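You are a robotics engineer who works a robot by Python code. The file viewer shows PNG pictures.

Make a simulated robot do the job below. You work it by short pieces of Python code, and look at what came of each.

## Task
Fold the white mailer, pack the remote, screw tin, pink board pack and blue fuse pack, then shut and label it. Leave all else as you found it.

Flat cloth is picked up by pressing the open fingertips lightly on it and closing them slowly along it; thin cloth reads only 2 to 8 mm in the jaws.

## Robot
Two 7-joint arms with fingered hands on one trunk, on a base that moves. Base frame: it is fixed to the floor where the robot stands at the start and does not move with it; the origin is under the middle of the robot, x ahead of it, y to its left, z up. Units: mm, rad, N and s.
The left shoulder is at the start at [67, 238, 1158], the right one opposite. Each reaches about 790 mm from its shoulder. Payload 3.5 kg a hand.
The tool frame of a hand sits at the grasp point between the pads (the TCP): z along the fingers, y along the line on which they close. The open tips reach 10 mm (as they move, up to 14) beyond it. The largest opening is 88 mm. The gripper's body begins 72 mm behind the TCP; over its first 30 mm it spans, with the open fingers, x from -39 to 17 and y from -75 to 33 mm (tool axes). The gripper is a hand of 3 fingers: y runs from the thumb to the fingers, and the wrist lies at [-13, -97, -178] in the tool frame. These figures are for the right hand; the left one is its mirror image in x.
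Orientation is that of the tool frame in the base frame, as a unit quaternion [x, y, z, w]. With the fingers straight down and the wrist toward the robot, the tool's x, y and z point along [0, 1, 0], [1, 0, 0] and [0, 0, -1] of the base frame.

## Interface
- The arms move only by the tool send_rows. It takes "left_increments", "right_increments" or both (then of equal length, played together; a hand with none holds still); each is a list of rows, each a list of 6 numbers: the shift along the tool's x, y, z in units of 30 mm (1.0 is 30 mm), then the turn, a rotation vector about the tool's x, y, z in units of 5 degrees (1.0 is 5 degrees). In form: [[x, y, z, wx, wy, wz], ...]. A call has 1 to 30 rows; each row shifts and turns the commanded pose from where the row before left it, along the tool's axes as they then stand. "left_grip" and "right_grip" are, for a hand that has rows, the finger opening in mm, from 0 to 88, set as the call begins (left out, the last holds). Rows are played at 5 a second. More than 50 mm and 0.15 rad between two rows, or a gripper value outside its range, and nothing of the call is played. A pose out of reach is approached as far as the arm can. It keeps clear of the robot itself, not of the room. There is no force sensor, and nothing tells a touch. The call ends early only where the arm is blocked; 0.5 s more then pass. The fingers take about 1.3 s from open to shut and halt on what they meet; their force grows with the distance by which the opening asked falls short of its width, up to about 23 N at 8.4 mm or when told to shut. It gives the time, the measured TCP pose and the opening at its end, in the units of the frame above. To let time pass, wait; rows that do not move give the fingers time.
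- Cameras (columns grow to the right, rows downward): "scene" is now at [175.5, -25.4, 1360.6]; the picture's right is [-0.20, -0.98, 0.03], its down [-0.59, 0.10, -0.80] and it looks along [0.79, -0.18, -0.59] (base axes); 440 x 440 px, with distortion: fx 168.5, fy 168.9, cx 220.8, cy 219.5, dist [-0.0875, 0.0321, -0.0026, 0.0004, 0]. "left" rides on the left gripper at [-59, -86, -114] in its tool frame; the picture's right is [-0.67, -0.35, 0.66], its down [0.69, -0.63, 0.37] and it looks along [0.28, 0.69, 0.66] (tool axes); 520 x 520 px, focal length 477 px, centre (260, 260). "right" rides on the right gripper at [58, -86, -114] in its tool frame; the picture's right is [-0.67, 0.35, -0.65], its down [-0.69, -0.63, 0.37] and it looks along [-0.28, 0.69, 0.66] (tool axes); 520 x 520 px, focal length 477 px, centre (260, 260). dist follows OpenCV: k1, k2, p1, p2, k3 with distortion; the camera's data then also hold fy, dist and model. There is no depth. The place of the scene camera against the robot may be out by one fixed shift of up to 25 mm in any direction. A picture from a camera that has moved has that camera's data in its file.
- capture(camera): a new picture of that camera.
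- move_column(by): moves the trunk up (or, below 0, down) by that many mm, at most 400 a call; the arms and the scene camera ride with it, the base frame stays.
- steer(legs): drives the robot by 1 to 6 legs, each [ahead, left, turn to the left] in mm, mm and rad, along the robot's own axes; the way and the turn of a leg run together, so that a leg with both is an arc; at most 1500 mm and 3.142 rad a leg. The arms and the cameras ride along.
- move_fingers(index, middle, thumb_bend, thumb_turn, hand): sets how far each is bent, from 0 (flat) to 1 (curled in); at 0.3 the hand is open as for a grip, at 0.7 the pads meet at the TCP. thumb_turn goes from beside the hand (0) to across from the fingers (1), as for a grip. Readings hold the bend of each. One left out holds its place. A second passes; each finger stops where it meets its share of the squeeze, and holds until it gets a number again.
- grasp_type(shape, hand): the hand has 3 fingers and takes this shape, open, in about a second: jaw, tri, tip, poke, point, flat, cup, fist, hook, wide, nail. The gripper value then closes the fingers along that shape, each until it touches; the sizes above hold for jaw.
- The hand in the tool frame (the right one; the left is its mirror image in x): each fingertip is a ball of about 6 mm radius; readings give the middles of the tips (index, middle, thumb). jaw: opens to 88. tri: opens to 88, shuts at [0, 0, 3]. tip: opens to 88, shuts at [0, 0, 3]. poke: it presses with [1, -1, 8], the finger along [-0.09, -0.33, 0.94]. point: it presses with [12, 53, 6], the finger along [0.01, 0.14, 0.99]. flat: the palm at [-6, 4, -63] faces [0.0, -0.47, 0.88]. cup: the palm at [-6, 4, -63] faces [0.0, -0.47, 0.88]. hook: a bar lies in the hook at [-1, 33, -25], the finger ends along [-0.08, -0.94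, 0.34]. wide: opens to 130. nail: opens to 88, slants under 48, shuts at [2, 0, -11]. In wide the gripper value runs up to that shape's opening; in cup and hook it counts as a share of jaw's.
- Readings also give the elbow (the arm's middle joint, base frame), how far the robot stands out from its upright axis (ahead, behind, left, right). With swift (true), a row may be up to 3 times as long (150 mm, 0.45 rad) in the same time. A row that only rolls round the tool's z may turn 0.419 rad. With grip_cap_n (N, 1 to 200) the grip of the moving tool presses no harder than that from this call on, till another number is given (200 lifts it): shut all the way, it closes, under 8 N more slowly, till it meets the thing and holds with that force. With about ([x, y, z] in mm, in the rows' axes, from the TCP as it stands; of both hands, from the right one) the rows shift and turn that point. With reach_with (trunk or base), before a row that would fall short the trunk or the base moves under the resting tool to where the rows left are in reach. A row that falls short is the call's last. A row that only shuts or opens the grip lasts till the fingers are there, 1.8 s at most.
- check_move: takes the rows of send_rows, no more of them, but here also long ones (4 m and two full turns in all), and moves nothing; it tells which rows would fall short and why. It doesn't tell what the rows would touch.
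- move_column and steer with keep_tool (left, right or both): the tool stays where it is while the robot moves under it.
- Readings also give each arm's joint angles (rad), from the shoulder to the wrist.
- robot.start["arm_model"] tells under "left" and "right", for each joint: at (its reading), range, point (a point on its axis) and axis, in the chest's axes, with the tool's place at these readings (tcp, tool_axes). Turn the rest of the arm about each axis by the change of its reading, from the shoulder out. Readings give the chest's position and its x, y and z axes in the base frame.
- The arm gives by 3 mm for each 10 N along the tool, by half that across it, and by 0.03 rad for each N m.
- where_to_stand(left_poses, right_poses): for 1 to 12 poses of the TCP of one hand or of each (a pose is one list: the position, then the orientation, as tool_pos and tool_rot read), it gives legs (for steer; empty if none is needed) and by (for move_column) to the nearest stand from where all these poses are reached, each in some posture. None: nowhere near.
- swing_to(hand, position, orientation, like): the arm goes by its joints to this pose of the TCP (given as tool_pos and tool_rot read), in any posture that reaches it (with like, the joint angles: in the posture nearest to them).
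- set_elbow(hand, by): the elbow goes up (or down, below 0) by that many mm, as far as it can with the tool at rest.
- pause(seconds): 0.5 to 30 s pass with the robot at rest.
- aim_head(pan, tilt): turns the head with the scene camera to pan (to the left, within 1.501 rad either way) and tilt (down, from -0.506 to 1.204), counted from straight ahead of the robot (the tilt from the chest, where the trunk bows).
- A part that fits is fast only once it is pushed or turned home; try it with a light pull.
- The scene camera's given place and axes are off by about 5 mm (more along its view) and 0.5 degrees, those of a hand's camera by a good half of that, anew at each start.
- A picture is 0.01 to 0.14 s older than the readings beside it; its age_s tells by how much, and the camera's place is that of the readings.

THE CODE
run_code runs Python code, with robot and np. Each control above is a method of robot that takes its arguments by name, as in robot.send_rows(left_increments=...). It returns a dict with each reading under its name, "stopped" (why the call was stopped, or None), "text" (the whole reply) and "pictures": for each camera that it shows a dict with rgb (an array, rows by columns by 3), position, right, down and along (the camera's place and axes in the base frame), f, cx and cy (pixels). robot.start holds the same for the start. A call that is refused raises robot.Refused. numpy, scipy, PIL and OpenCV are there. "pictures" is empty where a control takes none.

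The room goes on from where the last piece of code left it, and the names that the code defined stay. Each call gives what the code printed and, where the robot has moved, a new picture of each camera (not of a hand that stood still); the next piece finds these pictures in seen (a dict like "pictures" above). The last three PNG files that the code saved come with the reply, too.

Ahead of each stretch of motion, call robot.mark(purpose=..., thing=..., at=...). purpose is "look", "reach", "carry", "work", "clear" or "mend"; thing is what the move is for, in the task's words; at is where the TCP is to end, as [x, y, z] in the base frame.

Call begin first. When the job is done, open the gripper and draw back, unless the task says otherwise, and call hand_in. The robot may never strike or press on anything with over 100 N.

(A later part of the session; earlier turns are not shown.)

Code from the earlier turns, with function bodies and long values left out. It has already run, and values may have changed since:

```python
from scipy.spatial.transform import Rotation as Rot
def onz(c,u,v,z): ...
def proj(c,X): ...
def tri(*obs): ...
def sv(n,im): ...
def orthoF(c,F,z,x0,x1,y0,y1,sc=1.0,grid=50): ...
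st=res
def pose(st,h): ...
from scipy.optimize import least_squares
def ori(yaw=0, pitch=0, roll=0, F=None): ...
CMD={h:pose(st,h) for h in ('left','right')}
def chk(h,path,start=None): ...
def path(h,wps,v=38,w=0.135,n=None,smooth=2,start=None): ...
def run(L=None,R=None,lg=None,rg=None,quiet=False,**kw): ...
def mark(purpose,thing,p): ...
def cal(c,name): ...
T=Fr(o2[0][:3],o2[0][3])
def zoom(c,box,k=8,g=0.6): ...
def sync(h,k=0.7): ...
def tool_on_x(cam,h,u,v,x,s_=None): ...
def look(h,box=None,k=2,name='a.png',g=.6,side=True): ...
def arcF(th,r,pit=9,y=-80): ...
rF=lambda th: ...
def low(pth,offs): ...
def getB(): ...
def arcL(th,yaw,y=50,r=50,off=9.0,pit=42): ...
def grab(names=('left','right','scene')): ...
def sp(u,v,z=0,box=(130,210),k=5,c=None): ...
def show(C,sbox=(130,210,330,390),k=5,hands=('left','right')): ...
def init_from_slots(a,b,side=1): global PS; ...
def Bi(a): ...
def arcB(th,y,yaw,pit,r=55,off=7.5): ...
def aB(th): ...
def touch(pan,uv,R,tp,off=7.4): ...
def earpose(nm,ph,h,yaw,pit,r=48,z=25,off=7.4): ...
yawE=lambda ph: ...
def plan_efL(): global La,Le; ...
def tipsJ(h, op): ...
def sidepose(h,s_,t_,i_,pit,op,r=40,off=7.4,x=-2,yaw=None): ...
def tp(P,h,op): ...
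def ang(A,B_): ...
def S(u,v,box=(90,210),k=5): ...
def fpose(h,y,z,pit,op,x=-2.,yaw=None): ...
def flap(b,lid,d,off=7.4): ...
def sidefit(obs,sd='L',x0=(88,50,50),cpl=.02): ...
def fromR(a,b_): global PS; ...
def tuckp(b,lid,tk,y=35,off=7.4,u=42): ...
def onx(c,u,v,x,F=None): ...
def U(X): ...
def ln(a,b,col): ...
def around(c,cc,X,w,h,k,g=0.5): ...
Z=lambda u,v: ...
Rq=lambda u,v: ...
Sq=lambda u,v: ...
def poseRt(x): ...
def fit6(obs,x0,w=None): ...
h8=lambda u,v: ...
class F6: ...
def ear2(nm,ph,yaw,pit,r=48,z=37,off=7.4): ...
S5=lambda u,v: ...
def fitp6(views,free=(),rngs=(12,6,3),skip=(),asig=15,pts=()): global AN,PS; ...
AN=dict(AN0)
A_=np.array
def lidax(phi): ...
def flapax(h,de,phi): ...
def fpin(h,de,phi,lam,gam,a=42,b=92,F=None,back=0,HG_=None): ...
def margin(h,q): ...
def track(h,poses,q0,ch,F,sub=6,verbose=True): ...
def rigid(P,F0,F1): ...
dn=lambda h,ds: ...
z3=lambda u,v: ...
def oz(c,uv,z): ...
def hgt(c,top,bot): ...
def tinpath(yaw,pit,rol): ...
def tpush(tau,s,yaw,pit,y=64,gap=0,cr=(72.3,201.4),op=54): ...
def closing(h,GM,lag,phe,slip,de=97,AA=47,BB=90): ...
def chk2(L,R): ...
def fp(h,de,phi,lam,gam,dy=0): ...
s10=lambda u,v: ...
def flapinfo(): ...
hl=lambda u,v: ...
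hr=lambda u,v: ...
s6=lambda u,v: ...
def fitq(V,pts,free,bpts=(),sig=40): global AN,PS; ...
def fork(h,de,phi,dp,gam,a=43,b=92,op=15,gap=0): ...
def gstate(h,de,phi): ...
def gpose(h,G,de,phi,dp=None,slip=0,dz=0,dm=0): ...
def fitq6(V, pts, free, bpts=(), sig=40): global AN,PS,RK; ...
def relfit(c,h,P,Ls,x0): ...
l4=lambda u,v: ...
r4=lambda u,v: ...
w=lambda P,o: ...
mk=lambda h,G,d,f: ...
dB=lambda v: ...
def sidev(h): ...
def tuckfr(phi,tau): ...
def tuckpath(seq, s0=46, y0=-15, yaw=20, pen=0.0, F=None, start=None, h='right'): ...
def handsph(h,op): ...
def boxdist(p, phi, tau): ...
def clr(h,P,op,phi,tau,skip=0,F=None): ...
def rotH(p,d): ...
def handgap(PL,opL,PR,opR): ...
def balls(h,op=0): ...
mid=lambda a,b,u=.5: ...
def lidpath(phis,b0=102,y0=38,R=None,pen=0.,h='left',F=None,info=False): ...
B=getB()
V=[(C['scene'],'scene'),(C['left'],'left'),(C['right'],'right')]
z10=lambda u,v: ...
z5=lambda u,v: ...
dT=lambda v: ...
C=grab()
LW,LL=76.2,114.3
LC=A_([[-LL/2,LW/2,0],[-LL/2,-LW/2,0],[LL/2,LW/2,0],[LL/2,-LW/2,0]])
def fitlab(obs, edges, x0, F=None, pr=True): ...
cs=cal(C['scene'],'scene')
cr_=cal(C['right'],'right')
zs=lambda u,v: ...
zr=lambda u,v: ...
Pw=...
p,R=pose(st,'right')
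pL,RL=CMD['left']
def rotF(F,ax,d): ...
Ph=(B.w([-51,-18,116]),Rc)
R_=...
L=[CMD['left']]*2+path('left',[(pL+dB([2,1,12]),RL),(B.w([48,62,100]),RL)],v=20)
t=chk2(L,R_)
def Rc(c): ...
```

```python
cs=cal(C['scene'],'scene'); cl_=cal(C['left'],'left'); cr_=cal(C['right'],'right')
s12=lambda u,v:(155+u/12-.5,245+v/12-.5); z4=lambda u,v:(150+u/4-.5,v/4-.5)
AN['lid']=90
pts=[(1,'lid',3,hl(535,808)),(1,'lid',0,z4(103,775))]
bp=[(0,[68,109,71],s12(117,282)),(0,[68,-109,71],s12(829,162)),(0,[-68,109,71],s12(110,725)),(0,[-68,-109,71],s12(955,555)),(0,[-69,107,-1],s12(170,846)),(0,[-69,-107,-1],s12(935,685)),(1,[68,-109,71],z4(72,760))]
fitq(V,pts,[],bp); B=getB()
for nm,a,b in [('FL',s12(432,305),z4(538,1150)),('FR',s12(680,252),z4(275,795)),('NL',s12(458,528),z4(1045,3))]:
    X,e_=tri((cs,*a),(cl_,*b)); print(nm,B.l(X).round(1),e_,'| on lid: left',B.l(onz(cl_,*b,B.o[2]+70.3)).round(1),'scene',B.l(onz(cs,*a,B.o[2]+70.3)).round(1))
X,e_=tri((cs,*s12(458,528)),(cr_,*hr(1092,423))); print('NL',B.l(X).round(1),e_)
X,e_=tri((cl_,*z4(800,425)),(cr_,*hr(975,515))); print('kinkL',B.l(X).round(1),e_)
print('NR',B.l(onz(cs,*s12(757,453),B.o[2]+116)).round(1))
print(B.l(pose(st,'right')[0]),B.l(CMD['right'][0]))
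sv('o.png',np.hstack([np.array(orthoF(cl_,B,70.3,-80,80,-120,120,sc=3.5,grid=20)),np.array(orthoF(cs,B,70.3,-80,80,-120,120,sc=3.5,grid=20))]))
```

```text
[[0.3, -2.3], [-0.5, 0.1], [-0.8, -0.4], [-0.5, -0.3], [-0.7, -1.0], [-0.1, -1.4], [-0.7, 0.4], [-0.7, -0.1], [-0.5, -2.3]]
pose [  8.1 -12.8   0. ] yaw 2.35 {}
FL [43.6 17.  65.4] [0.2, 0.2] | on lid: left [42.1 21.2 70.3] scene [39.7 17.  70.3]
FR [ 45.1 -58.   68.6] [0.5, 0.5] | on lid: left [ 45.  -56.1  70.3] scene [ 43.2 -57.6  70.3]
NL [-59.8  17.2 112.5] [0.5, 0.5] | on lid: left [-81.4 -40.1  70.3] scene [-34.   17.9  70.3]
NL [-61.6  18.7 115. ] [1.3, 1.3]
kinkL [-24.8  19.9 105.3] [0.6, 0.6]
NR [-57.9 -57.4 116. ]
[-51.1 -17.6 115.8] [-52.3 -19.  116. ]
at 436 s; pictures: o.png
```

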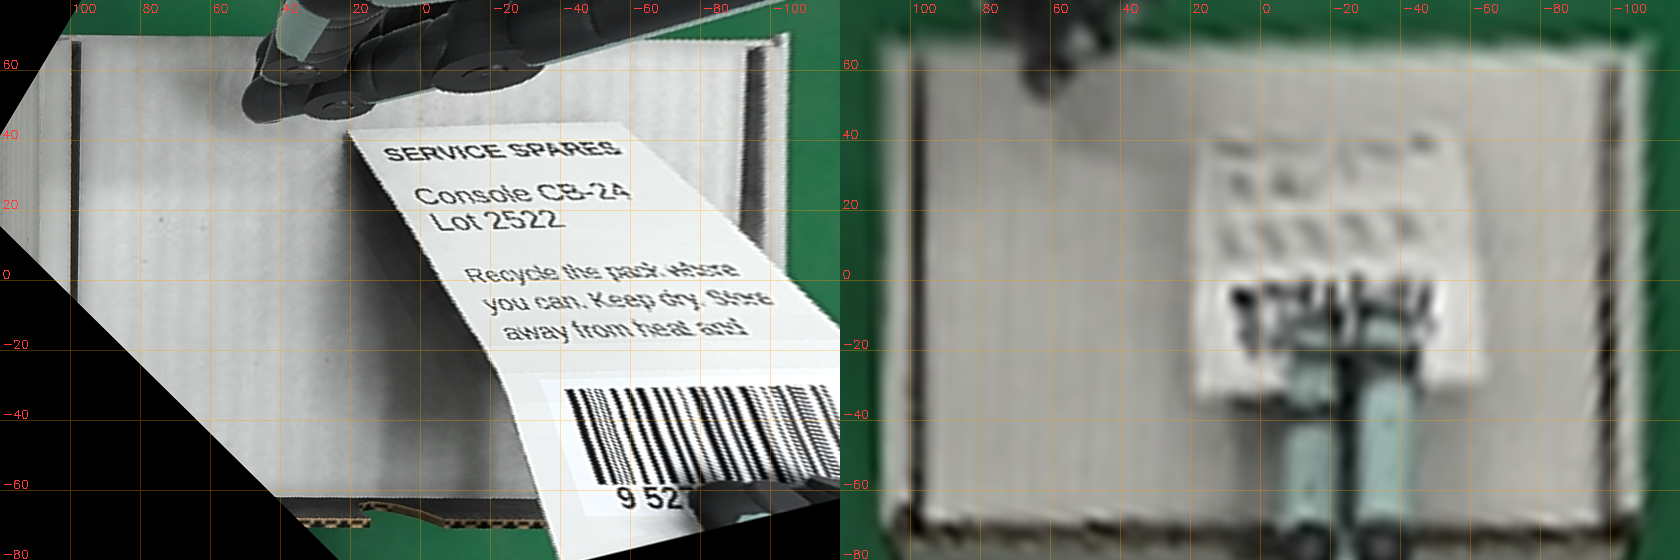

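```python
pR,RR=CMD['right']
def labR(pit,rl=4.2): return rotF(B,'x',rl)@ori(-.3,pit,0,B)
R_=[(B.w([-49,-19,120]),labR(86,3.5)),(B.w([-41.5,-19,119.5]),labR(86,4)),(B.w([-41,-19,115]),labR(84)),(B.w([-43,-19,108]),labR(80)),(B.w([-45.3,-19,99.5]),labR(74)),(B.w([-46.3,-19,94]),labR(70)),(B.w([-46.6,-19,92]),labR(69))]
t=chk('right',R_); print(t)
if t.startswith('every'):
    mark('carry','label',R_[-1][0])
    r=run(None,R_)
    C=grab(); V=[(C['scene'],'scene'),(C['left'],'left'),(C['right'],'right')]
    cs=cal(C['scene'],'scene'); cl_=cal(C['left'],'left'); cr_=cal(C['right'],'right')
    sv('o.png',np.hstack([np.array(orthoF(cl_,B,68,-80,80,-120,120,sc=3.5,grid=20)),np.array(orthoF(cs,B,68,-80,80,-120,120,sc=3.5,grid=20))]))
    sv('z.png',np.array(zoom(C['left'],(150,0,470,380),3)))
```

```text
every row is in reach
right fingertips at the last pose, as now bent (base frame): [[746.0, 265.0, 896.0], [742.0, 251.0, 897.0], [741.0, 262.0, 890.0]]
t 437.7
right T [-39.8 -32.1  92.8] err [-2.1  1.6  0.8] [ 0.1  0.3 -0. ] open 0.1 wide [0.7, 0.7, 0.71, 1.0] 
   tips [[6.0, 3.2, 4.3], [-8.5, 5.1, 3.1], [0.0, -4.2, 1.7]] -> [[-34.8, -26.1, 94.7], [-34.7, -40.7, 95.8], [-39.7, -31.8, 88.3]] 
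   q [0.21, 0.2, -0.84, 1.83, 1.24, 1.05, -1.75] elbow [-417.1 -277.3   51.8]
at 438 s; pictures: scene, right, o.png, z.png
```

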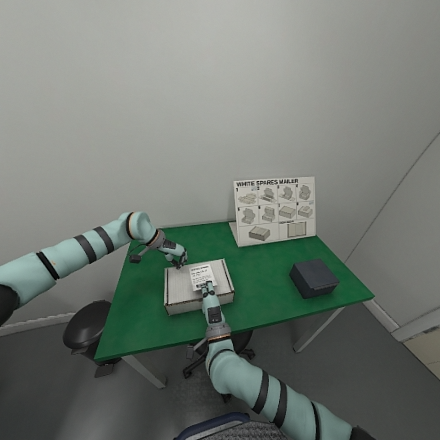

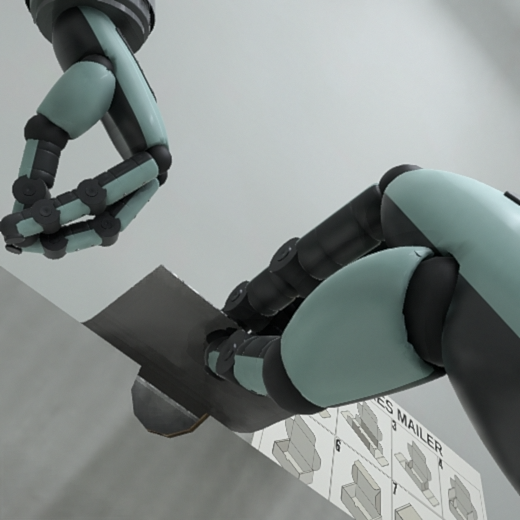

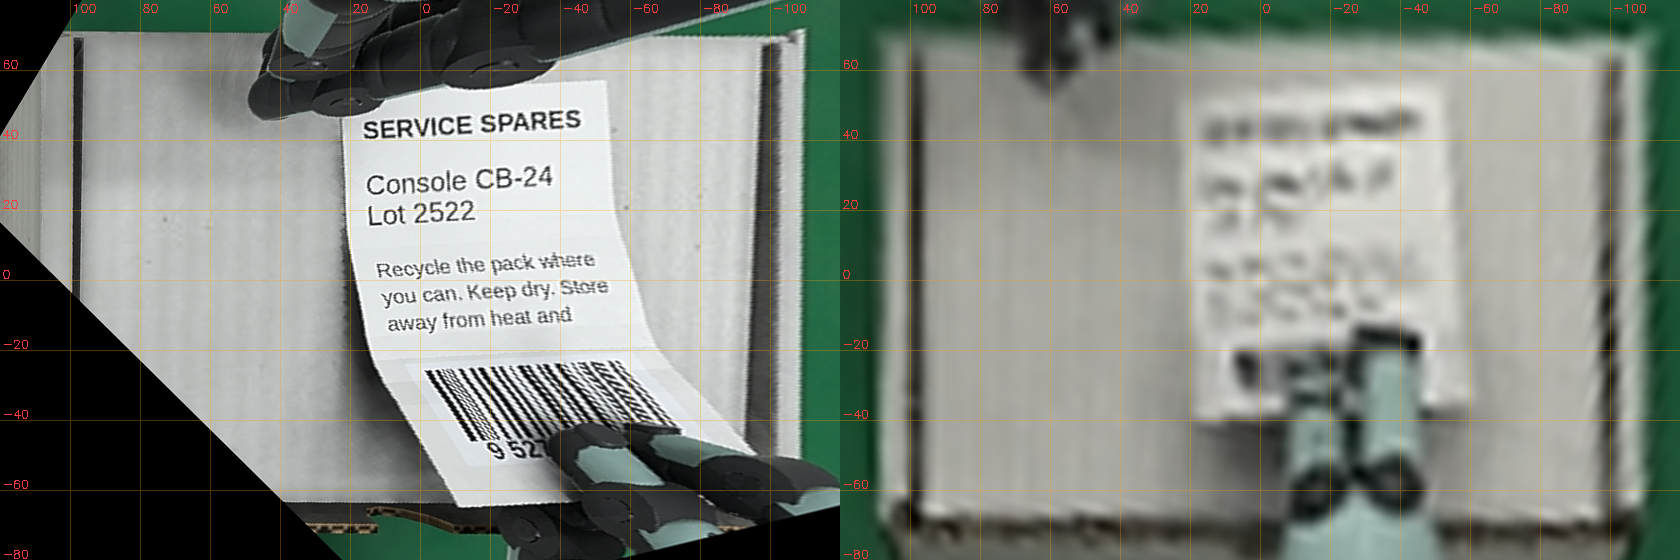

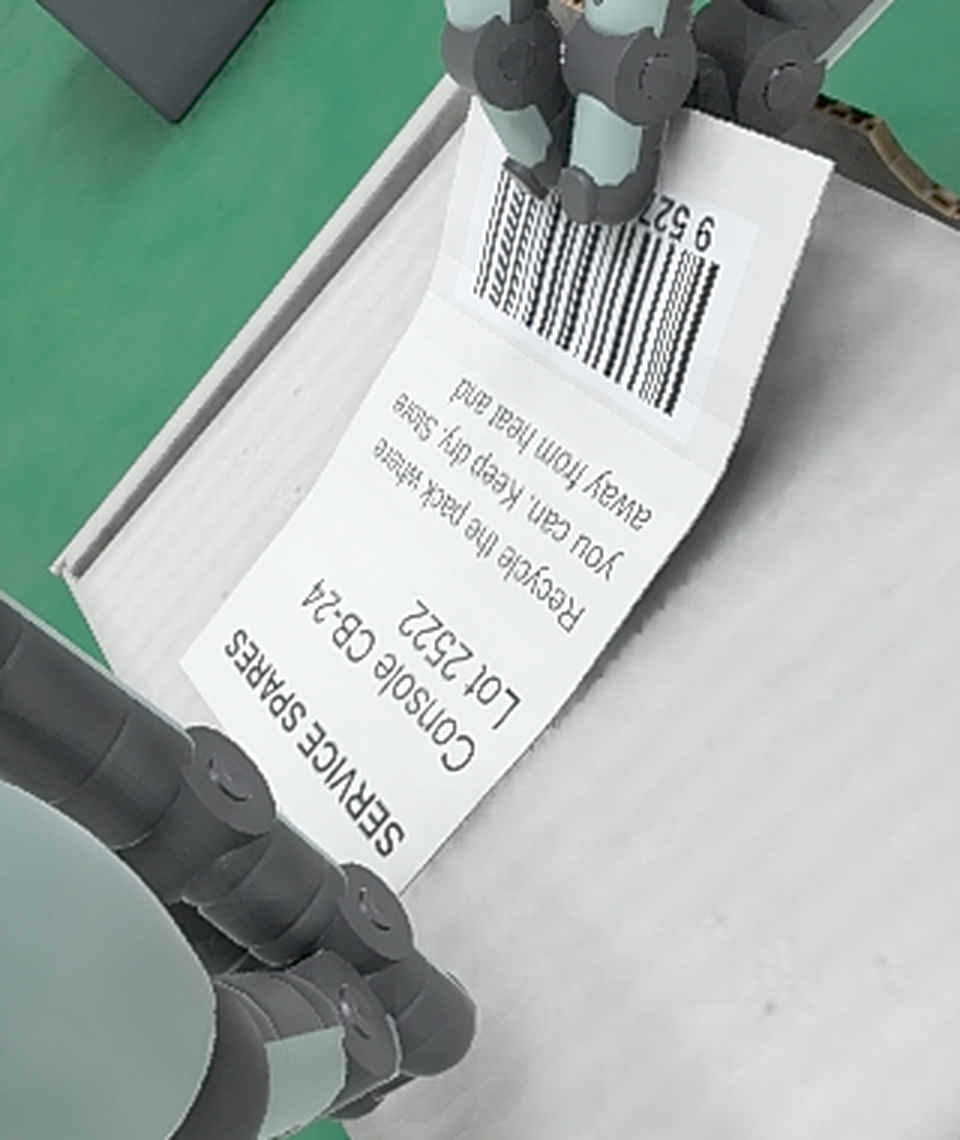

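```python
pL,RL=CMD['left']; pR,RR=CMD['right']
R_=[(pR+dB([.3,0,0]),rotF(B,'z',-1.2)@RR),(pR+dB([.8,.2,0]),rotF(B,'z',-2.4)@RR),(pR+dB([1,.3,0]),rotF(B,'z',-2.8)@RR)]
L=path('left',[(B.w([42,10,96]),RL),(B.w([39,-19,88]),RL)],v=28)
t=chk2(L,R_); print(len(L),t.split('\n')[0])
def orth():
    global cs,cl_,cr_,C,V
    C=grab(); V=[(C['scene'],'scene'),(C['left'],'left'),(C['right'],'right')]
    cs=cal(C['scene'],'scene'); cl_=cal(C['left'],'left'); cr_=cal(C['right'],'right')
    sv('o.png',np.hstack([np.array(orthoF(cl_,B,68,-80,80,-120,120,sc=3.5,grid=20)),np.array(orthoF(cs,B,68,-80,80,-120,120,sc=3.5,grid=20))]))
if t.startswith('every'):
    mark('reach','label',L[-1][0])
    r=run(L,R_); orth()
```

```text
4 every row is in reach
t 438.9
left T [ 46.9 -32.4  85.7] err [-1.  -2.2 -2.3] [ 0.2  0.3 -0.3] open 0.0 wide [0.72, 0.72, 0.73, 1.0] 
   tips [[-5.1, -2.5, 2.4], [7.2, 1.4, 1.9], [-0.3, 1.0, -0.1]] -> [[41.8, -29.9, 83.3], [54.0, -33.9, 83.8], [46.6, -33.4, 85.8]] 
   q [1.45, 0.46, -1.26, 1.04, -1.56, 1.17, 1.93] elbow [-149.7  262.6  304.3]
right T [-38.4 -32.2  92.6] err [-1.7  1.2  0.6] [ 0.  -0.   0.3] open 0.1 wide [0.7, 0.7, 0.71, 1.0] 
   tips [[5.2, 2.8, 3.4], [-9.2, 6.5, 3.4], [0.0, -4.2, 1.7]] -> [[-34.2, -27.2, 94.4], [-33.0, -41.8, 96.8], [-38.3, -31.9, 88.1]] 
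   q [0.21, 0.16, -0.84, 1.8, 1.2, 1.1, -1.78] elbow [-418.4 -269.    50.8]
at 439 s; pictures: scene, left, o.png
```

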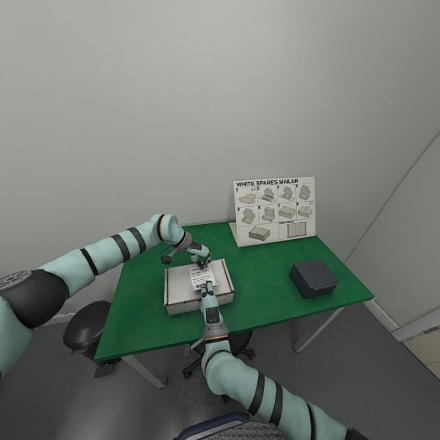

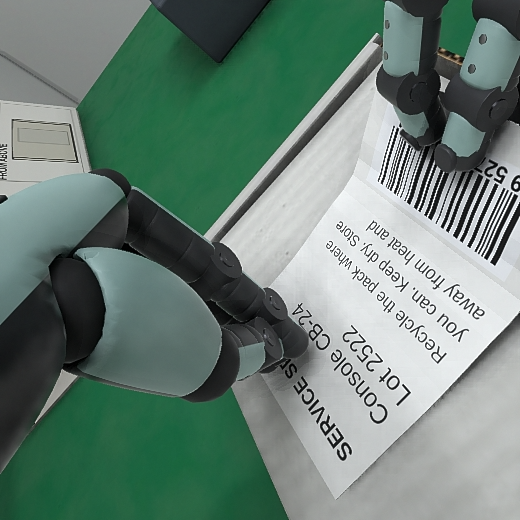

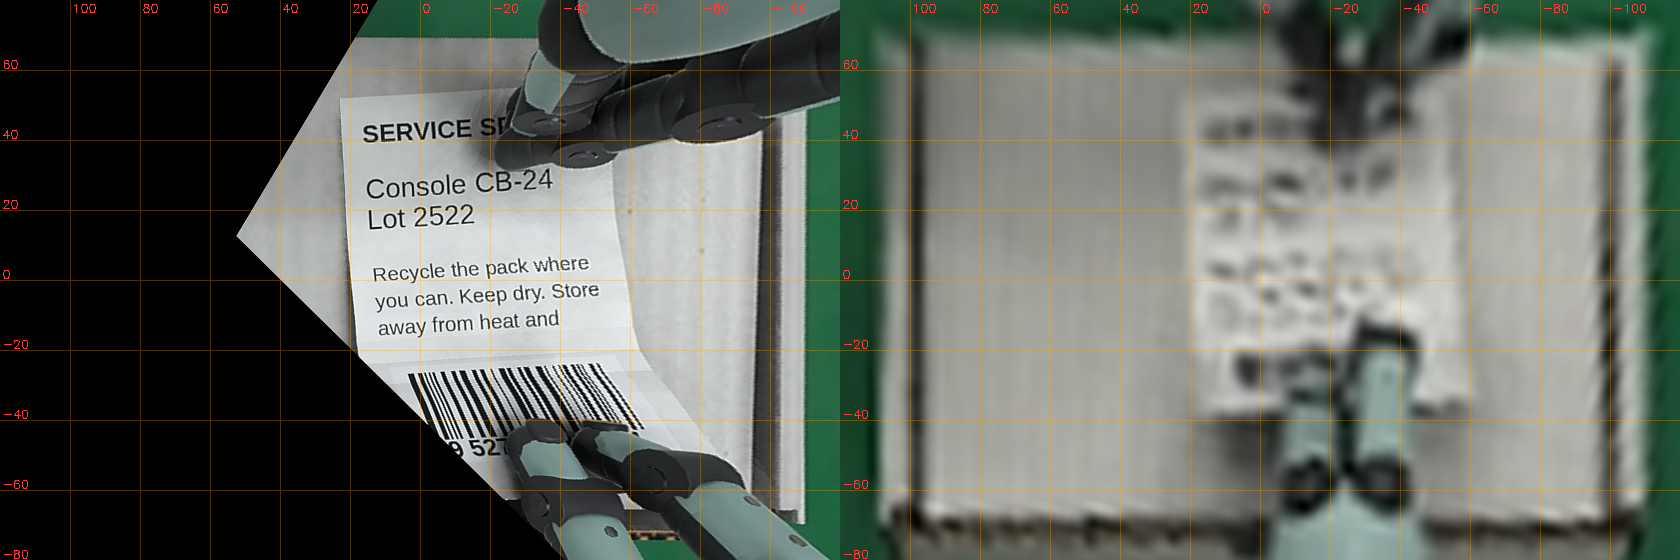

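```python
pL,RL=CMD['left']; pR,RR=CMD['right']
L=[(B.w([39,-18,83]),RL),(B.w([39,-18,80]),RL),(B.w([39,-18,79.5]),RL)]
R_=[(pR+dB([0,0,1]),RR),(pR+dB([0,0,2]),RR),(pR+dB([-3,0,2.5]),RR),(pR+dB([-14,0,3]),RR),(pR+dB([-30,0,3]),RR),(pR+dB([-42,0,3]),RR)]
t=chk2(L,R_); print(t.split('\n')[0])
if t.startswith('every'):
    mark('work','label',L[-1][0])
    r=run(L,R_,rg=10); orth()
```

```text
every row is in reach
t 440.7
left T [ 47.8 -33.5  78.8] err [ 0.  -4.3 -0.7] [ 0.1  0.  -0.4] open 0.0 wide [0.72, 0.72, 0.73, 1.0] 
   tips [[-5.1, -2.7, 0.6], [7.2, 1.4, 1.9], [-0.3, 1.0, -0.1]] -> [[42.8, -30.7, 78.2], [55.0, -35.0, 76.9], [47.5, -34.5, 78.9]] 
   q [1.44, 0.45, -1.26, 1.03, -1.55, 1.16, 1.92] elbow [-150.8  258.5  297.3]
right T [-80.4 -34.2  95.8] err [-1.8  0.9  0.8] [ 0.  -0.   0.3] open 7.7 wide [0.63, 0.65, 0.63, 1.0] 
   tips [[4.8, 7.1, 5.1], [-9.1, 11.4, 3.3], [-0.7, -9.9, 1.4]] -> [[-73.1, -29.8, 100.9], [-73.3, -44.0, 104.6], [-82.6, -34.2, 86.0]] 
   q [0.1, 0.18, -0.89, 1.9, 1.13, 1.11, -1.81] elbow [-454.6 -272.8   47.9]
at 441 s; pictures: scene, right, left, o.png
```

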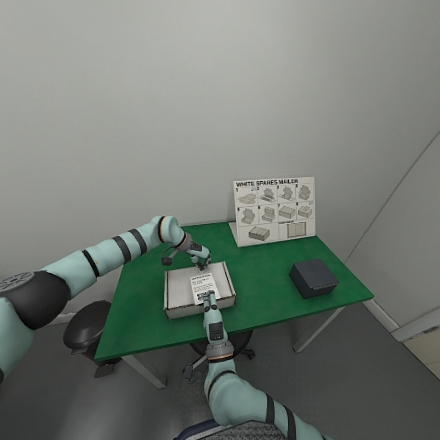

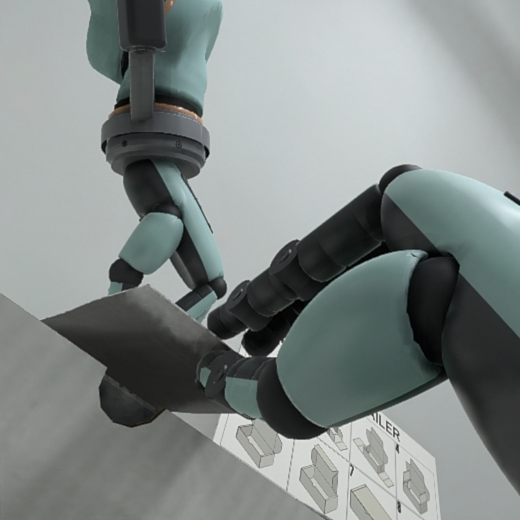

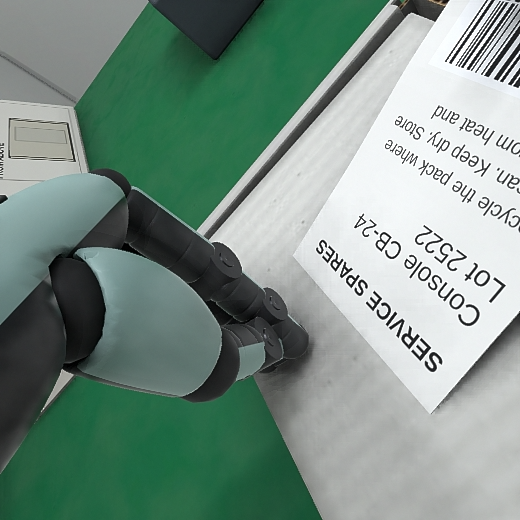

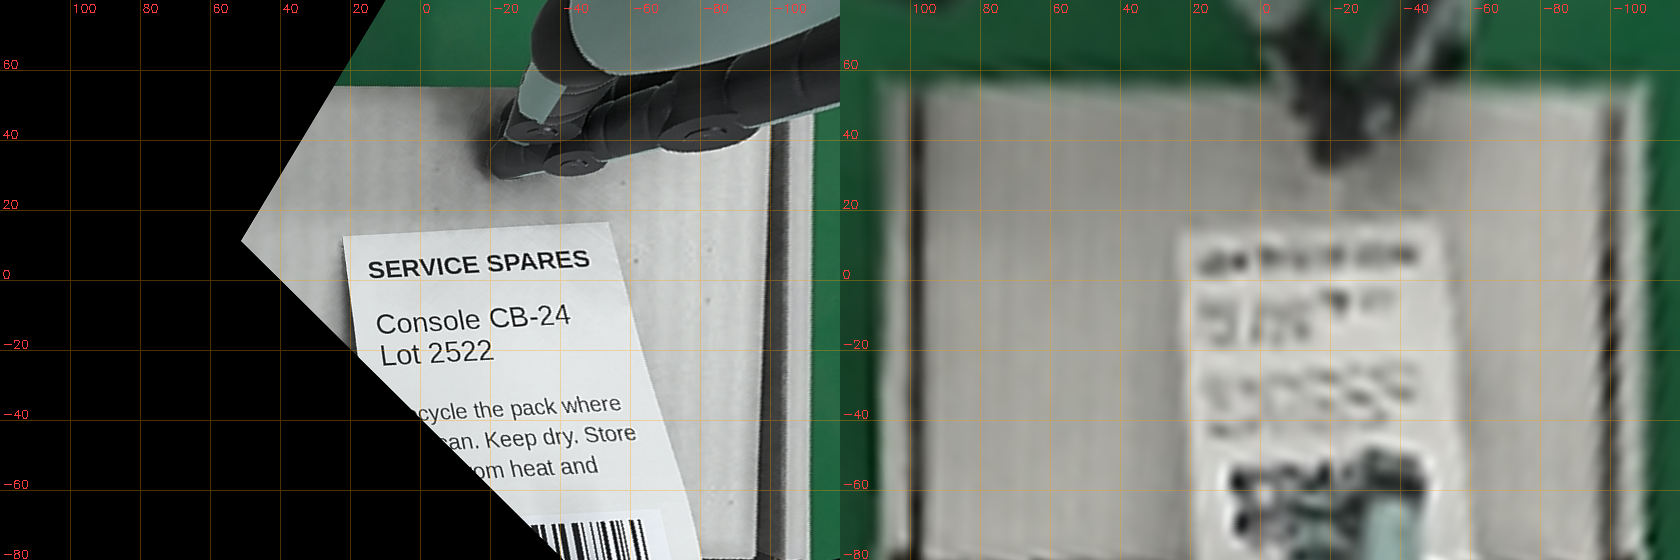

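```python
sv('s.png',np.array(zoom(C['scene'],(155,250,245,325),12)))
sv('z.png',np.array(zoom(C['right'],(20,250,320,450),4)))
cs=cal(C['scene'],'scene')
print(B.l(pose(st,'left')[0]),B.l(CMD['left'][0]))
```

```text
[ 38.8 -22.3  78.8] [ 39.  -18.   79.5]
at 441 s; pictures: s.png, z.png
```

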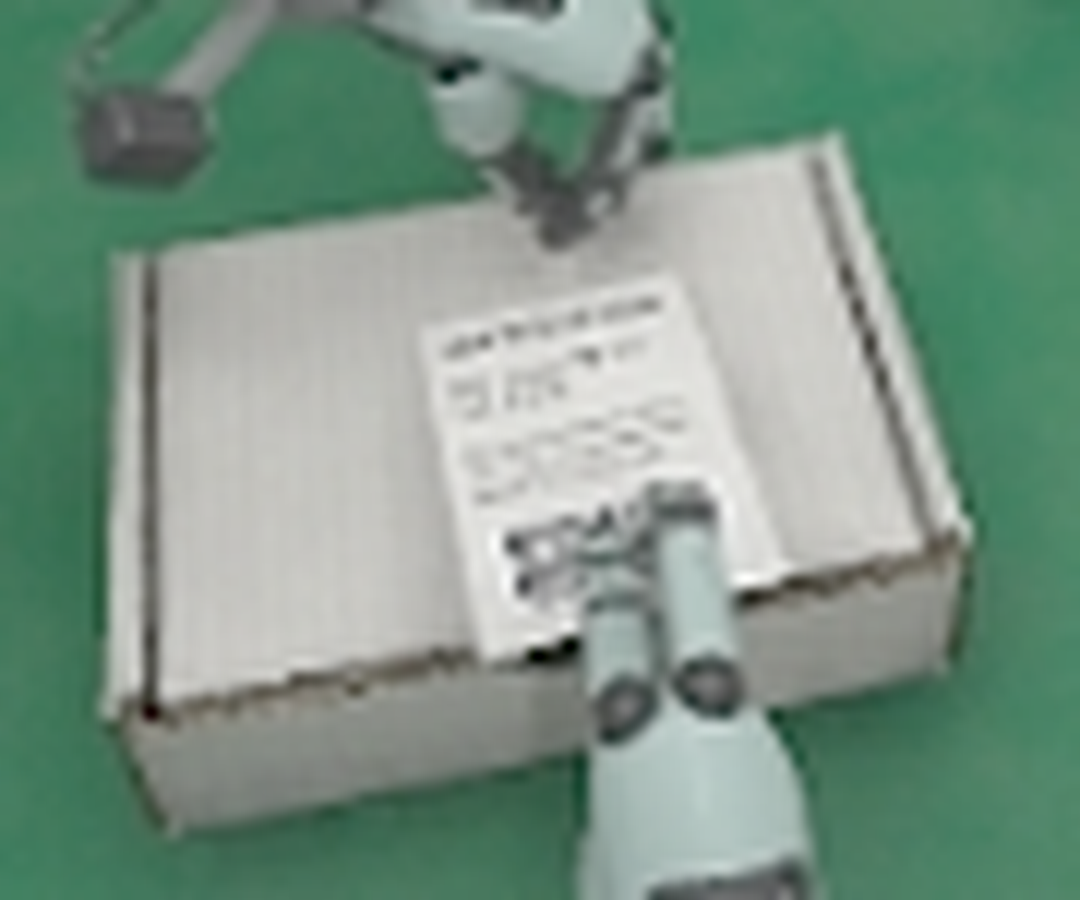

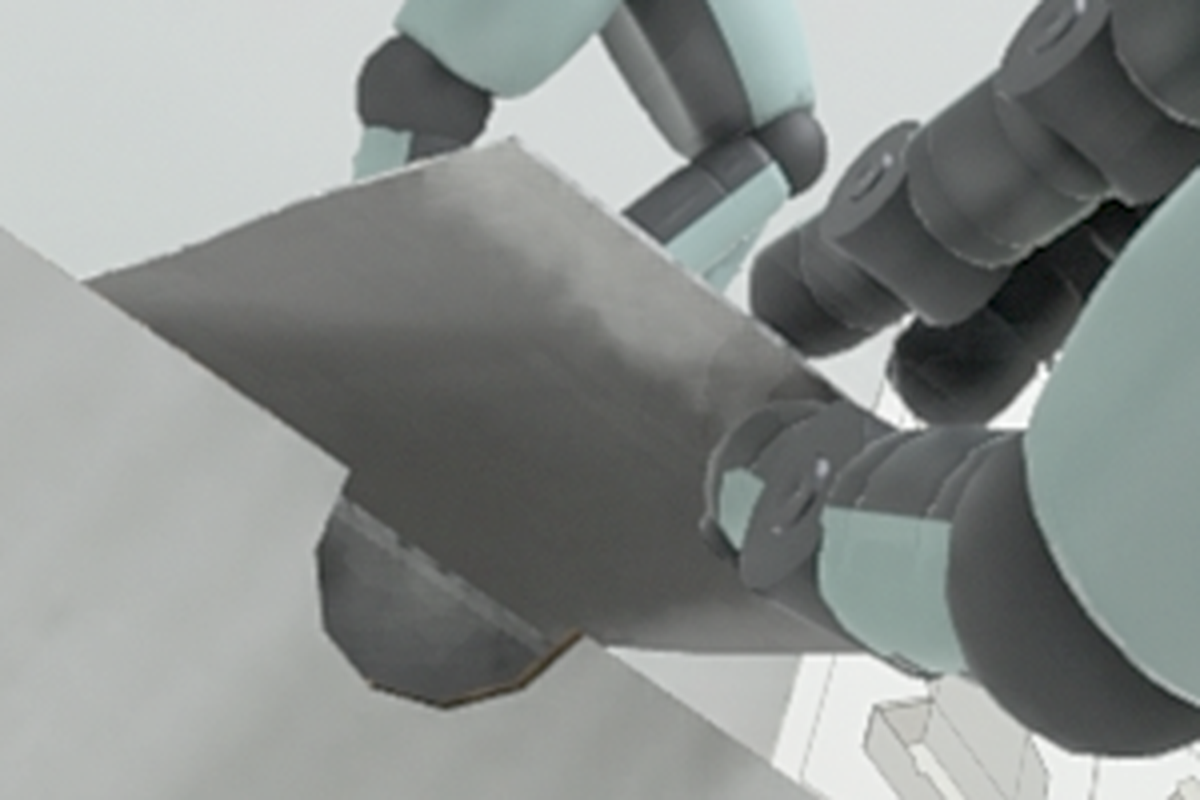

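```python
s12=lambda u,v:(155+u/12-.5,250+v/12-.5); zr4=lambda u,v:(20+u/4-.5,250+v/4-.5)
Bold=B
bp=[(0,[68,109,71],s12(115,258)),(0,[68,-109,71],s12(836,135)),(0,[-68,109,71],s12(108,718)),(0,[-68,-109,71],s12(968,538)),(0,[-69,107,-1],s12(170,836)),(0,[-69,-107,-1],s12(947,670))]
fitq(V,[],[],bp); B=getB()
for nm,a,b in [('FL',s12(421,325),(432,413)),('FR',s12(673,272),(293,255))]:
    X,e_=tri((cs,*a),(cl_,*b)); print(nm,B.l(X).round(1),e_,'| on lid: left',B.l(onz(cl_,*b,B.o[2]+68)).round(1))
X,e_=tri((cs,*s12(483,663)),(cr_,*zr4(515,138))); print('NL',B.l(X).round(1),e_)
p,R=pose(st,'right'); print('NL tool',((X-p)@R).round(1),'NR',B.l(onz(cs,*s12(790,577),X[2])).round(1))
print('TCP',B.l(p),'thumb',B.l(p+R@A_(st['right_fingertips'][2])))
print('rear edge by left cam',[B.l(onz(cl_,*uv,B.o[2]+69.5)).round(1) for uv in [(255,378),(323,519)]])
print('lid right edge',[B.l(onz(cl_,*uv,B.o[2]+68)).round(1) for uv in [(408,14),(212,236)]])
print(B.l(CMD['left'][0]),B.l(CMD['right'][0]))
```

```text
[[-0.2, 0.1], [0.4, 0.1], [-0.2, -0.7], [0.5, -0.6], [-0.3, 0.8], [-0.1, 0.2]]
pose [ -6.6 -14.3   0. ] yaw 2.27 {}
FL [26.2 24.  71.3] [0.6, 0.6] | on lid: left [26.6 23.4 68. ]
FR [ 30.1 -49.5  70.8] [0.3, 0.3] | on lid: left [ 31.2 -52.6  68. ]
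NL [-84.7  18.6  91. ] [0.2, 0.2]
NL tool [ 34.6 -11.2  -8.4] NR [-79.5 -57.2  91. ]
TCP [-74.5 -16.9  95.8] thumb [-76.8 -16.8  86. ]
rear edge by left cam [array([ 68.5, -24.1,  69.5]), array([69. , 26.2, 69.5])]
lid right edge [array([-63.8, -94.9,  68. ]), array([ 56.5, -98.8,  68. ])]
[ 53.8 -17.   79.5] [-72.8 -17.9  95. ]
at 441 s; pictures: none, as the robot has not moved
```

```python
pL,RL=CMD['left']; pR,RR=CMD['right']
def pit(R,d): return rotF(B,'y',-d)@R     # raise the tool's nose by d degrees about the box's y
Rz=lambda d:rotF(B,'z',d)
R_=[(pR+dB([0,0,-1]),RR),(B.w([-71.5,-18,98]),pit(RR,3)),(B.w([-70,-18,107]),pit(RR,9)),(B.w([-67,-18,117]),pit(RR,15)),(B.w([-62,-18.3,124]),Rz(-.8)@pit(RR,20)),(B.w([-50,-18.6,125]),Rz(-1.6)@pit(RR,21)),(B.w([-42,-18.8,124]),Rz(-2)@pit(RR,21))]
L=[(pL+dB([0,0,5]),RL),(B.w([58,-8,95]),RL),(B.w([64,8,101]),RL),(B.w([67,15,102]),RL)]
t=chk2(L,R_); print(t.split('\n')[0])
if t.startswith('every'):
    mark('mend','label',R_[-1][0])
    r=run(L,R_,rg=0,grip_cap_n=8); orth()
    sv('s.png',np.array(zoom(C['scene'],(155,250,245,325),12)))
    sv('z.png',np.array(zoom(C['left'],(170,0,520,400),3)))
```

```text
every row is in reach
t 442.6
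left T [61.1  0.8 98.8] err [ 1.4 -2.5 -3.2] [ 0.2  0.1 -0.3] open 0.0 wide [0.72, 0.71, 0.71, 1.0] 
   tips [[-4.8, -2.2, 2.0], [10.2, 0.9, 3.4], [2.1, 0.8, 0.1]] -> [[56.3, 3.1, 96.8], [71.3, -0.2, 95.4], [63.2, 0.0, 98.7]] 
   q [1.46, 0.53, -1.24, 1.04, -1.52, 1.22, 1.85] elbow [-148.8  277.9  313.6]
right T [-47.3 -33.8 126. ] err [0.5 1.  2. ] [ 0.1  0.  -0. ] open 0.0 wide [0.72, 0.71, 0.66, 1.0] 
   tips [[6.3, -2.8, 2.6], [-8.8, 2.9, 3.0], [-0.3, -10.3, 1.1]] -> [[-44.6, -27.3, 123.8], [-44.5, -42.8, 128.1], [-46.2, -33.2, 115.7]] 
   q [0.29, 0.18, -0.9, 1.63, 0.7, 1.38, -1.53] elbow [-394.4 -267.5   52.7]
at 443 s; pictures: scene, right, left, o.png, s.png, z.png
```

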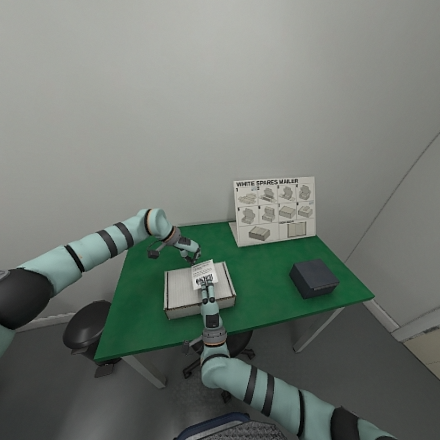

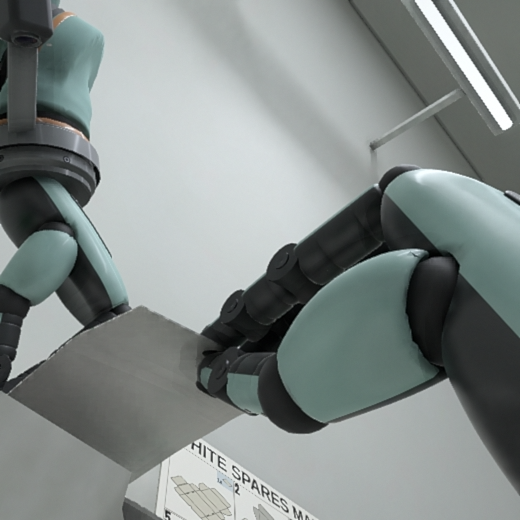

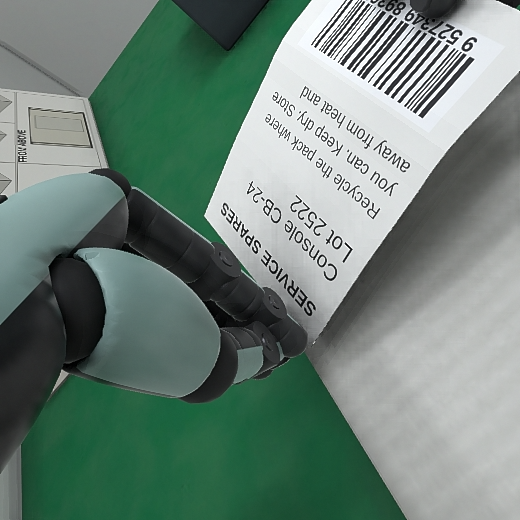

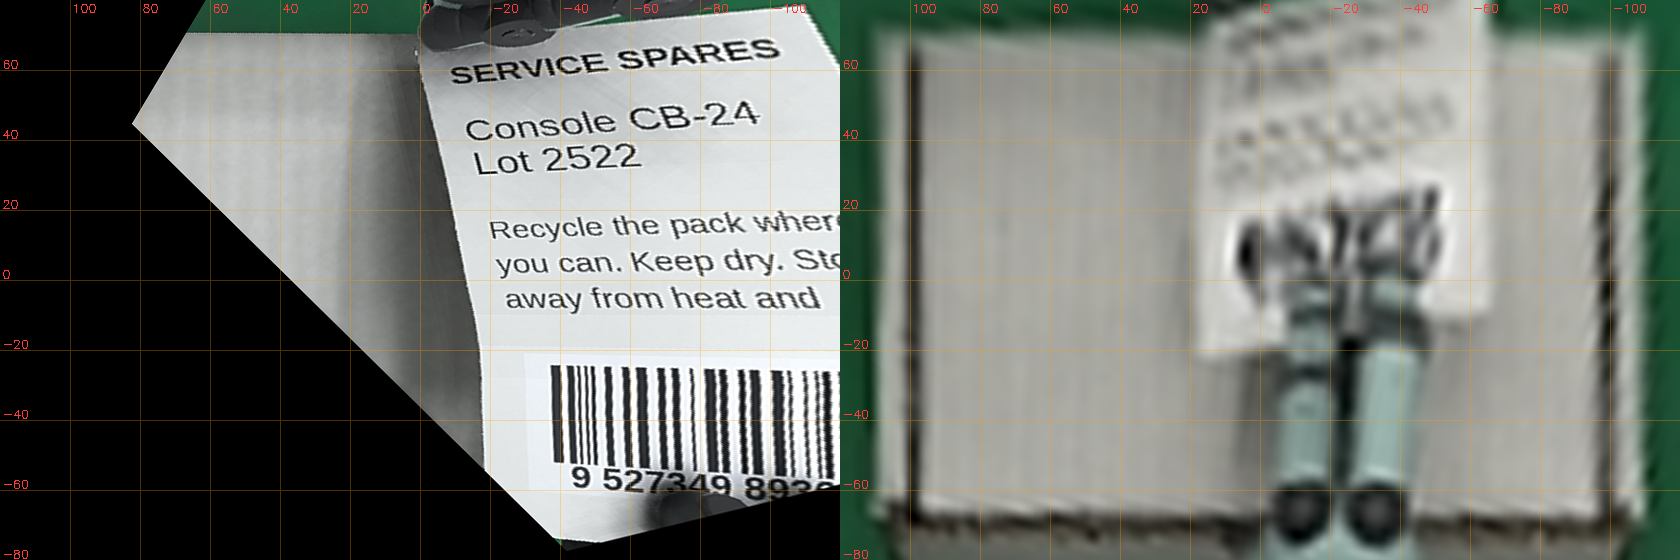

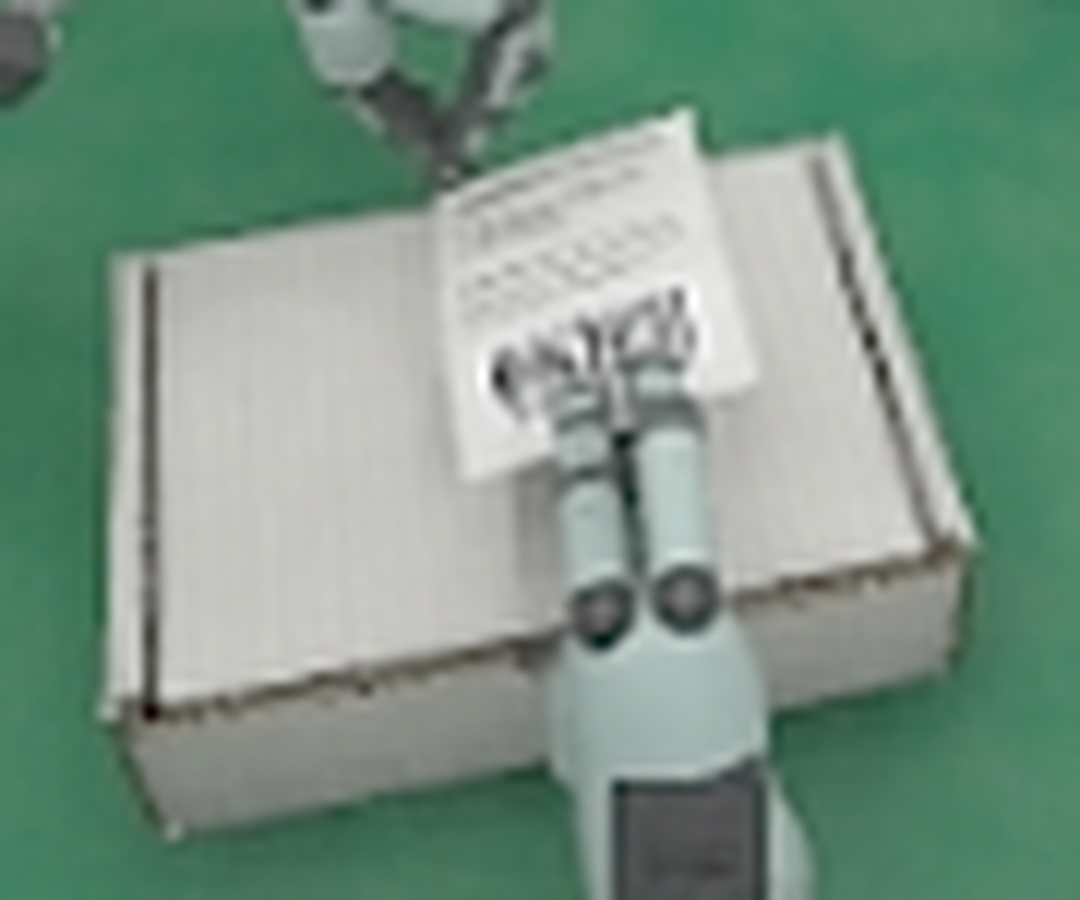

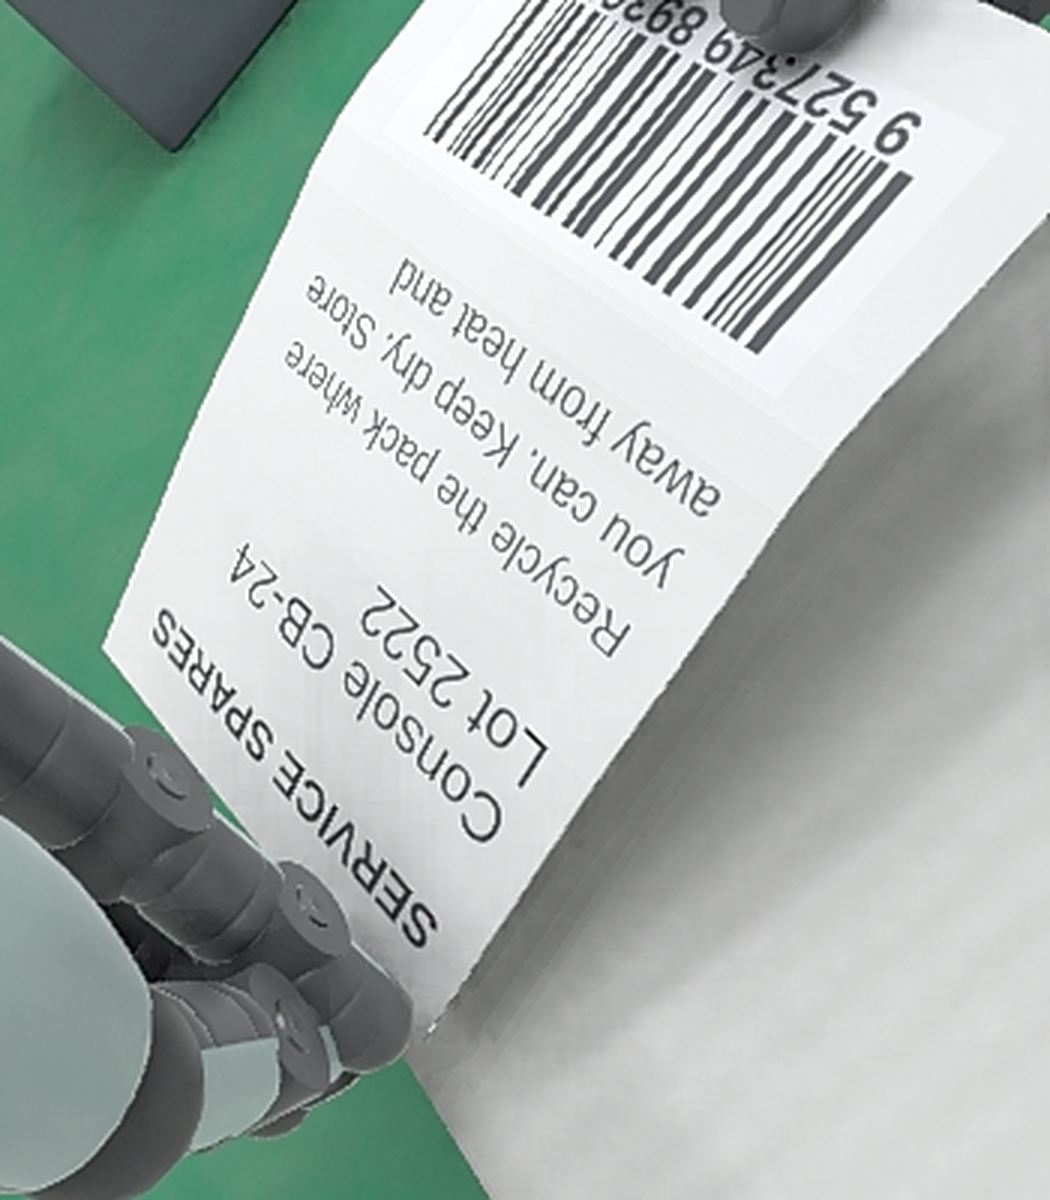

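```python
z3=lambda u,v:(170+u/3-.5,v/3-.5)
for nm,a,b in [('FL',s12(437,200),z3(432,1040)),('FR',s12(690,110),z3(104,648))]:
    X,e_=tri((cs,*a),(cl_,*b)); print(nm,B.l(X).round(1),e_)
X,e_=tri((cs,*s12(465,481)),(cr_,142,305)); print('NL',B.l(X).round(1),e_)
X,e_=tri((cl_,*z3(835,445)),(cr_,62,343)); print('kinkL',B.l(X).round(1),e_)
def labpts(x):
    # x: near-edge centre(3), yaw, pitch, roll, bend1, bend2
    R=Rot.from_euler('ZYX',x[3:6],degrees=True).as_matrix(); p=A_(x[:3]); out=[]; 
    for k in range(4):
        out+= [p+R@[0,LW/2,0],p+R@[0,-LW/2,0]]
        if k<3:
            if k>0: R=R@Rot.from_euler('y',x[5+k],degrees=True).as_matrix()
            p=p+R@[LL/3,0,0]
    return A_(out)
def fitlab2(obs,edges,x0):
    def f(x):
        Pw=A_([B.w(p) for p in labpts(x)]); r=[]
        for c,k,uv,w in obs: r+=list((proj(c,Pw[k])[0]-uv)*w)
        for c,a,b,uv,w in edges:
            ua=proj(c,Pw[a])[0]; ub=proj(c,Pw[b])[0]; d=(ub-ua)/np.linalg.norm(ub-ua); r.append(w*((uv[0]-ua[0])*d[1]-(uv[1]-ua[1])*d[0]))
        return A_(r+[(x[7]-x0[7])/30])
    s=least_squares(f,x0,loss='soft_l1'); print('res',f(s.x).round(1)); print('near centre,yaw,pitch,roll,bends',s.x.round(1)); print(labpts(s.x).round(1).tolist()); return s.x
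xl=fitlab2([(cs,0,s12(465,481),1.5),(cs,1,s12(763,385),1.5),(cs,6,s12(437,200),1),(cs,7,s12(690,110),1.5),(cl_,6,z3(432,1040),.4),(cl_,7,z3(104,648),.4),(cl_,2,z3(835,445),.2),(cl_,3,z3(325,145),.2),(cr_,0,(142,305),.4)],
 [(cr_,0,1,(200,333),.4),(cr_,0,2,(80,333),.4),(cl_,0,2,z3(1048,215),.4),(cl_,1,3,z3(425,0),.4),(cl_,2,4,z3(700,630),.4)],A_([-48,-19,120,0,5,-15,15,3.]))
print(B.l(pose(st,'right')[0]),B.l(CMD['right'][0]))
```

```text
FL [58.9 14.5 85.3] [0.2, 0.2]
FR [ 62.8 -61.  101. ] [0.2, 0.2]
NL [-48.7  17.2 112. ] [0.3, 0.3]
kinkL [-10.5  18.8 109.3] [1.8, 1.8]
res [-0.4  0.2 -0.2 -0.7 -0.1 -0.3 -0.5  0.4 -0.2  1.   0.5 -0.2  0.2  0.2  0.9 -2.3  0.3 -0.3  0.9 -0.4  0.   0.6  0.2  0.4]
near centre,yaw,pitch,roll,bends [-48.2 -19.5 120.1   1.2   1.6 -12.3  10.9  15.6]
[[-49.2, 17.7, 112.0], [-47.2, -56.7, 128.2], [-11.1, 18.5, 110.9], [-9.1, -55.9, 127.1], [26.1, 17.8, 102.8], [28.2, -56.7, 119.0], [59.8, 14.9, 85.3], [61.8, -59.6, 101.5]]
[-41.4 -17.8 126. ] [-42.  -18.8 124. ]
at 443 s; pictures: none, as the robot has not moved
```

```python
pR,RR=CMD['right']; pL,RL=CMD['left']
def setrel(xl):
    global relR,relp
    pR,RR=CMD['right']; Rl=B.R@Rot.from_euler('ZYX',xl[3:6],degrees=True).as_matrix()
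    relR=Rl.T@RR; relp=Rl.T@(pR-B.w(xl[:3]))
def labpose(xn,zn,al,y=-20.2,yaw=0,roll=0):
    Rl=B.R@Rot.from_euler('ZYX',[yaw,al,roll],degrees=True).as_matrix(); return (B.w([xn,y,zn])+Rl@relp,Rl@relR)
setrel(xl)
Pa=labpose(-51,111,6)
R_=[mid(CMD['right'],Pa,u) for u in (.2,.55,.88,1)]
rest=[labpose(-50.7,104,9),labpose(-52.2,100,14),labpose(-53.7,97,19),labpose(-52.9,93,27),labpose(-51.5,91.7,33),labpose(-50.1,91,38)]
for P in R_+rest:
    S=handsph('right',8); d=[boxdist(B.l(P[0]+P[1]@s[:3]),90,90)-s[3] for s in S]
    print(B.l(P[0]).round(1),'thumb',B.l(P[0]+P[1]@A_([0,-10.3,1.1])).round(1),round(min(d),1),int(np.argmin(d)))
L=[(B.w([70,18,105]),RL),(B.w([71,20,106]),RL)]
t=chk2(L,R_+rest); print(t.split('\n')[0])
if t.startswith('every'):
    mark('carry','label',R_[-1][0])
    r=run(L,R_); orth()
    sv('s.png',np.array(zoom(C['scene'],(155,250,245,325),12)))
    sv('z.png',np.array(zoom(C['left'],(170,0,520,400),3)))
```

```text
[-42.5 -19.1 122.1] thumb [-41.5 -17.9 111.9] -25.1 13
[-43.4 -19.7 118.8] thumb [-42.7 -17.7 108.6] -22.3 13
[-44.2 -20.3 115.6] thumb [-43.7 -17.6 105.6] -18.9 13
[-44.5 -20.5 114.5] thumb [-44.1 -17.5 104.6] -17.6 13
[-44.1 -20.5 107.1] thumb [-44.2 -17.5  97.2] -15.2 13
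[-45.3 -20.5 102.6] thumb [-46.3 -17.5  92.7] -3.1 13
[-46.6 -20.5  98.9] thumb [-48.4 -17.5  89.2] 9.6 8
[-45.6 -20.5  93.9] thumb [-48.8 -17.5  84.5] 5.7 2
[-44.2 -20.5  91.9] thumb [-48.3 -17.5  82.8] 3.9 2
[-42.8 -20.5  90.5] thumb [-47.7 -17.5  81.9] 2.8 2
every row is in reach
t 443.8
left T [ 65.5   3.7 102.1] err [ 1.9 -4.7 -3.9] [ 0.1  0.2 -0.3] open 0.0 wide [0.72, 0.71, 0.71, 1.0] 
   tips [[-4.8, -2.2, 2.0], [10.2, 0.9, 3.4], [2.1, 0.8, 0.1]] -> [[60.7, 6.0, 100.1], [75.6, 2.7, 98.7], [67.6, 2.9, 102.0]] 
   q [1.46, 0.53, -1.24, 1.02, -1.52, 1.24, 1.83] elbow [-145.1  280.   312.2]
right T [-50.7 -36.  113.4] err [-0.4  0.6 -1.1] [ 0.  -0.  -0.1] open 0.0 wide [0.72, 0.71, 0.66, 1.0] 
   tips [[7.0, -4.1, 0.6], [-8.8, 2.9, 3.0], [-0.3, -10.3, 1.1]] -> [[-49.9, -28.1, 111.5], [-48.1, -45.3, 113.3], [-50.4, -33.3, 103.4]] 
   q [0.25, 0.08, -0.87, 1.61, 0.74, 1.45, -1.5] elbow [-409.5 -242.2   53.3]
at 444 s; pictures: scene, right, left, o.png, s.png, z.png
```

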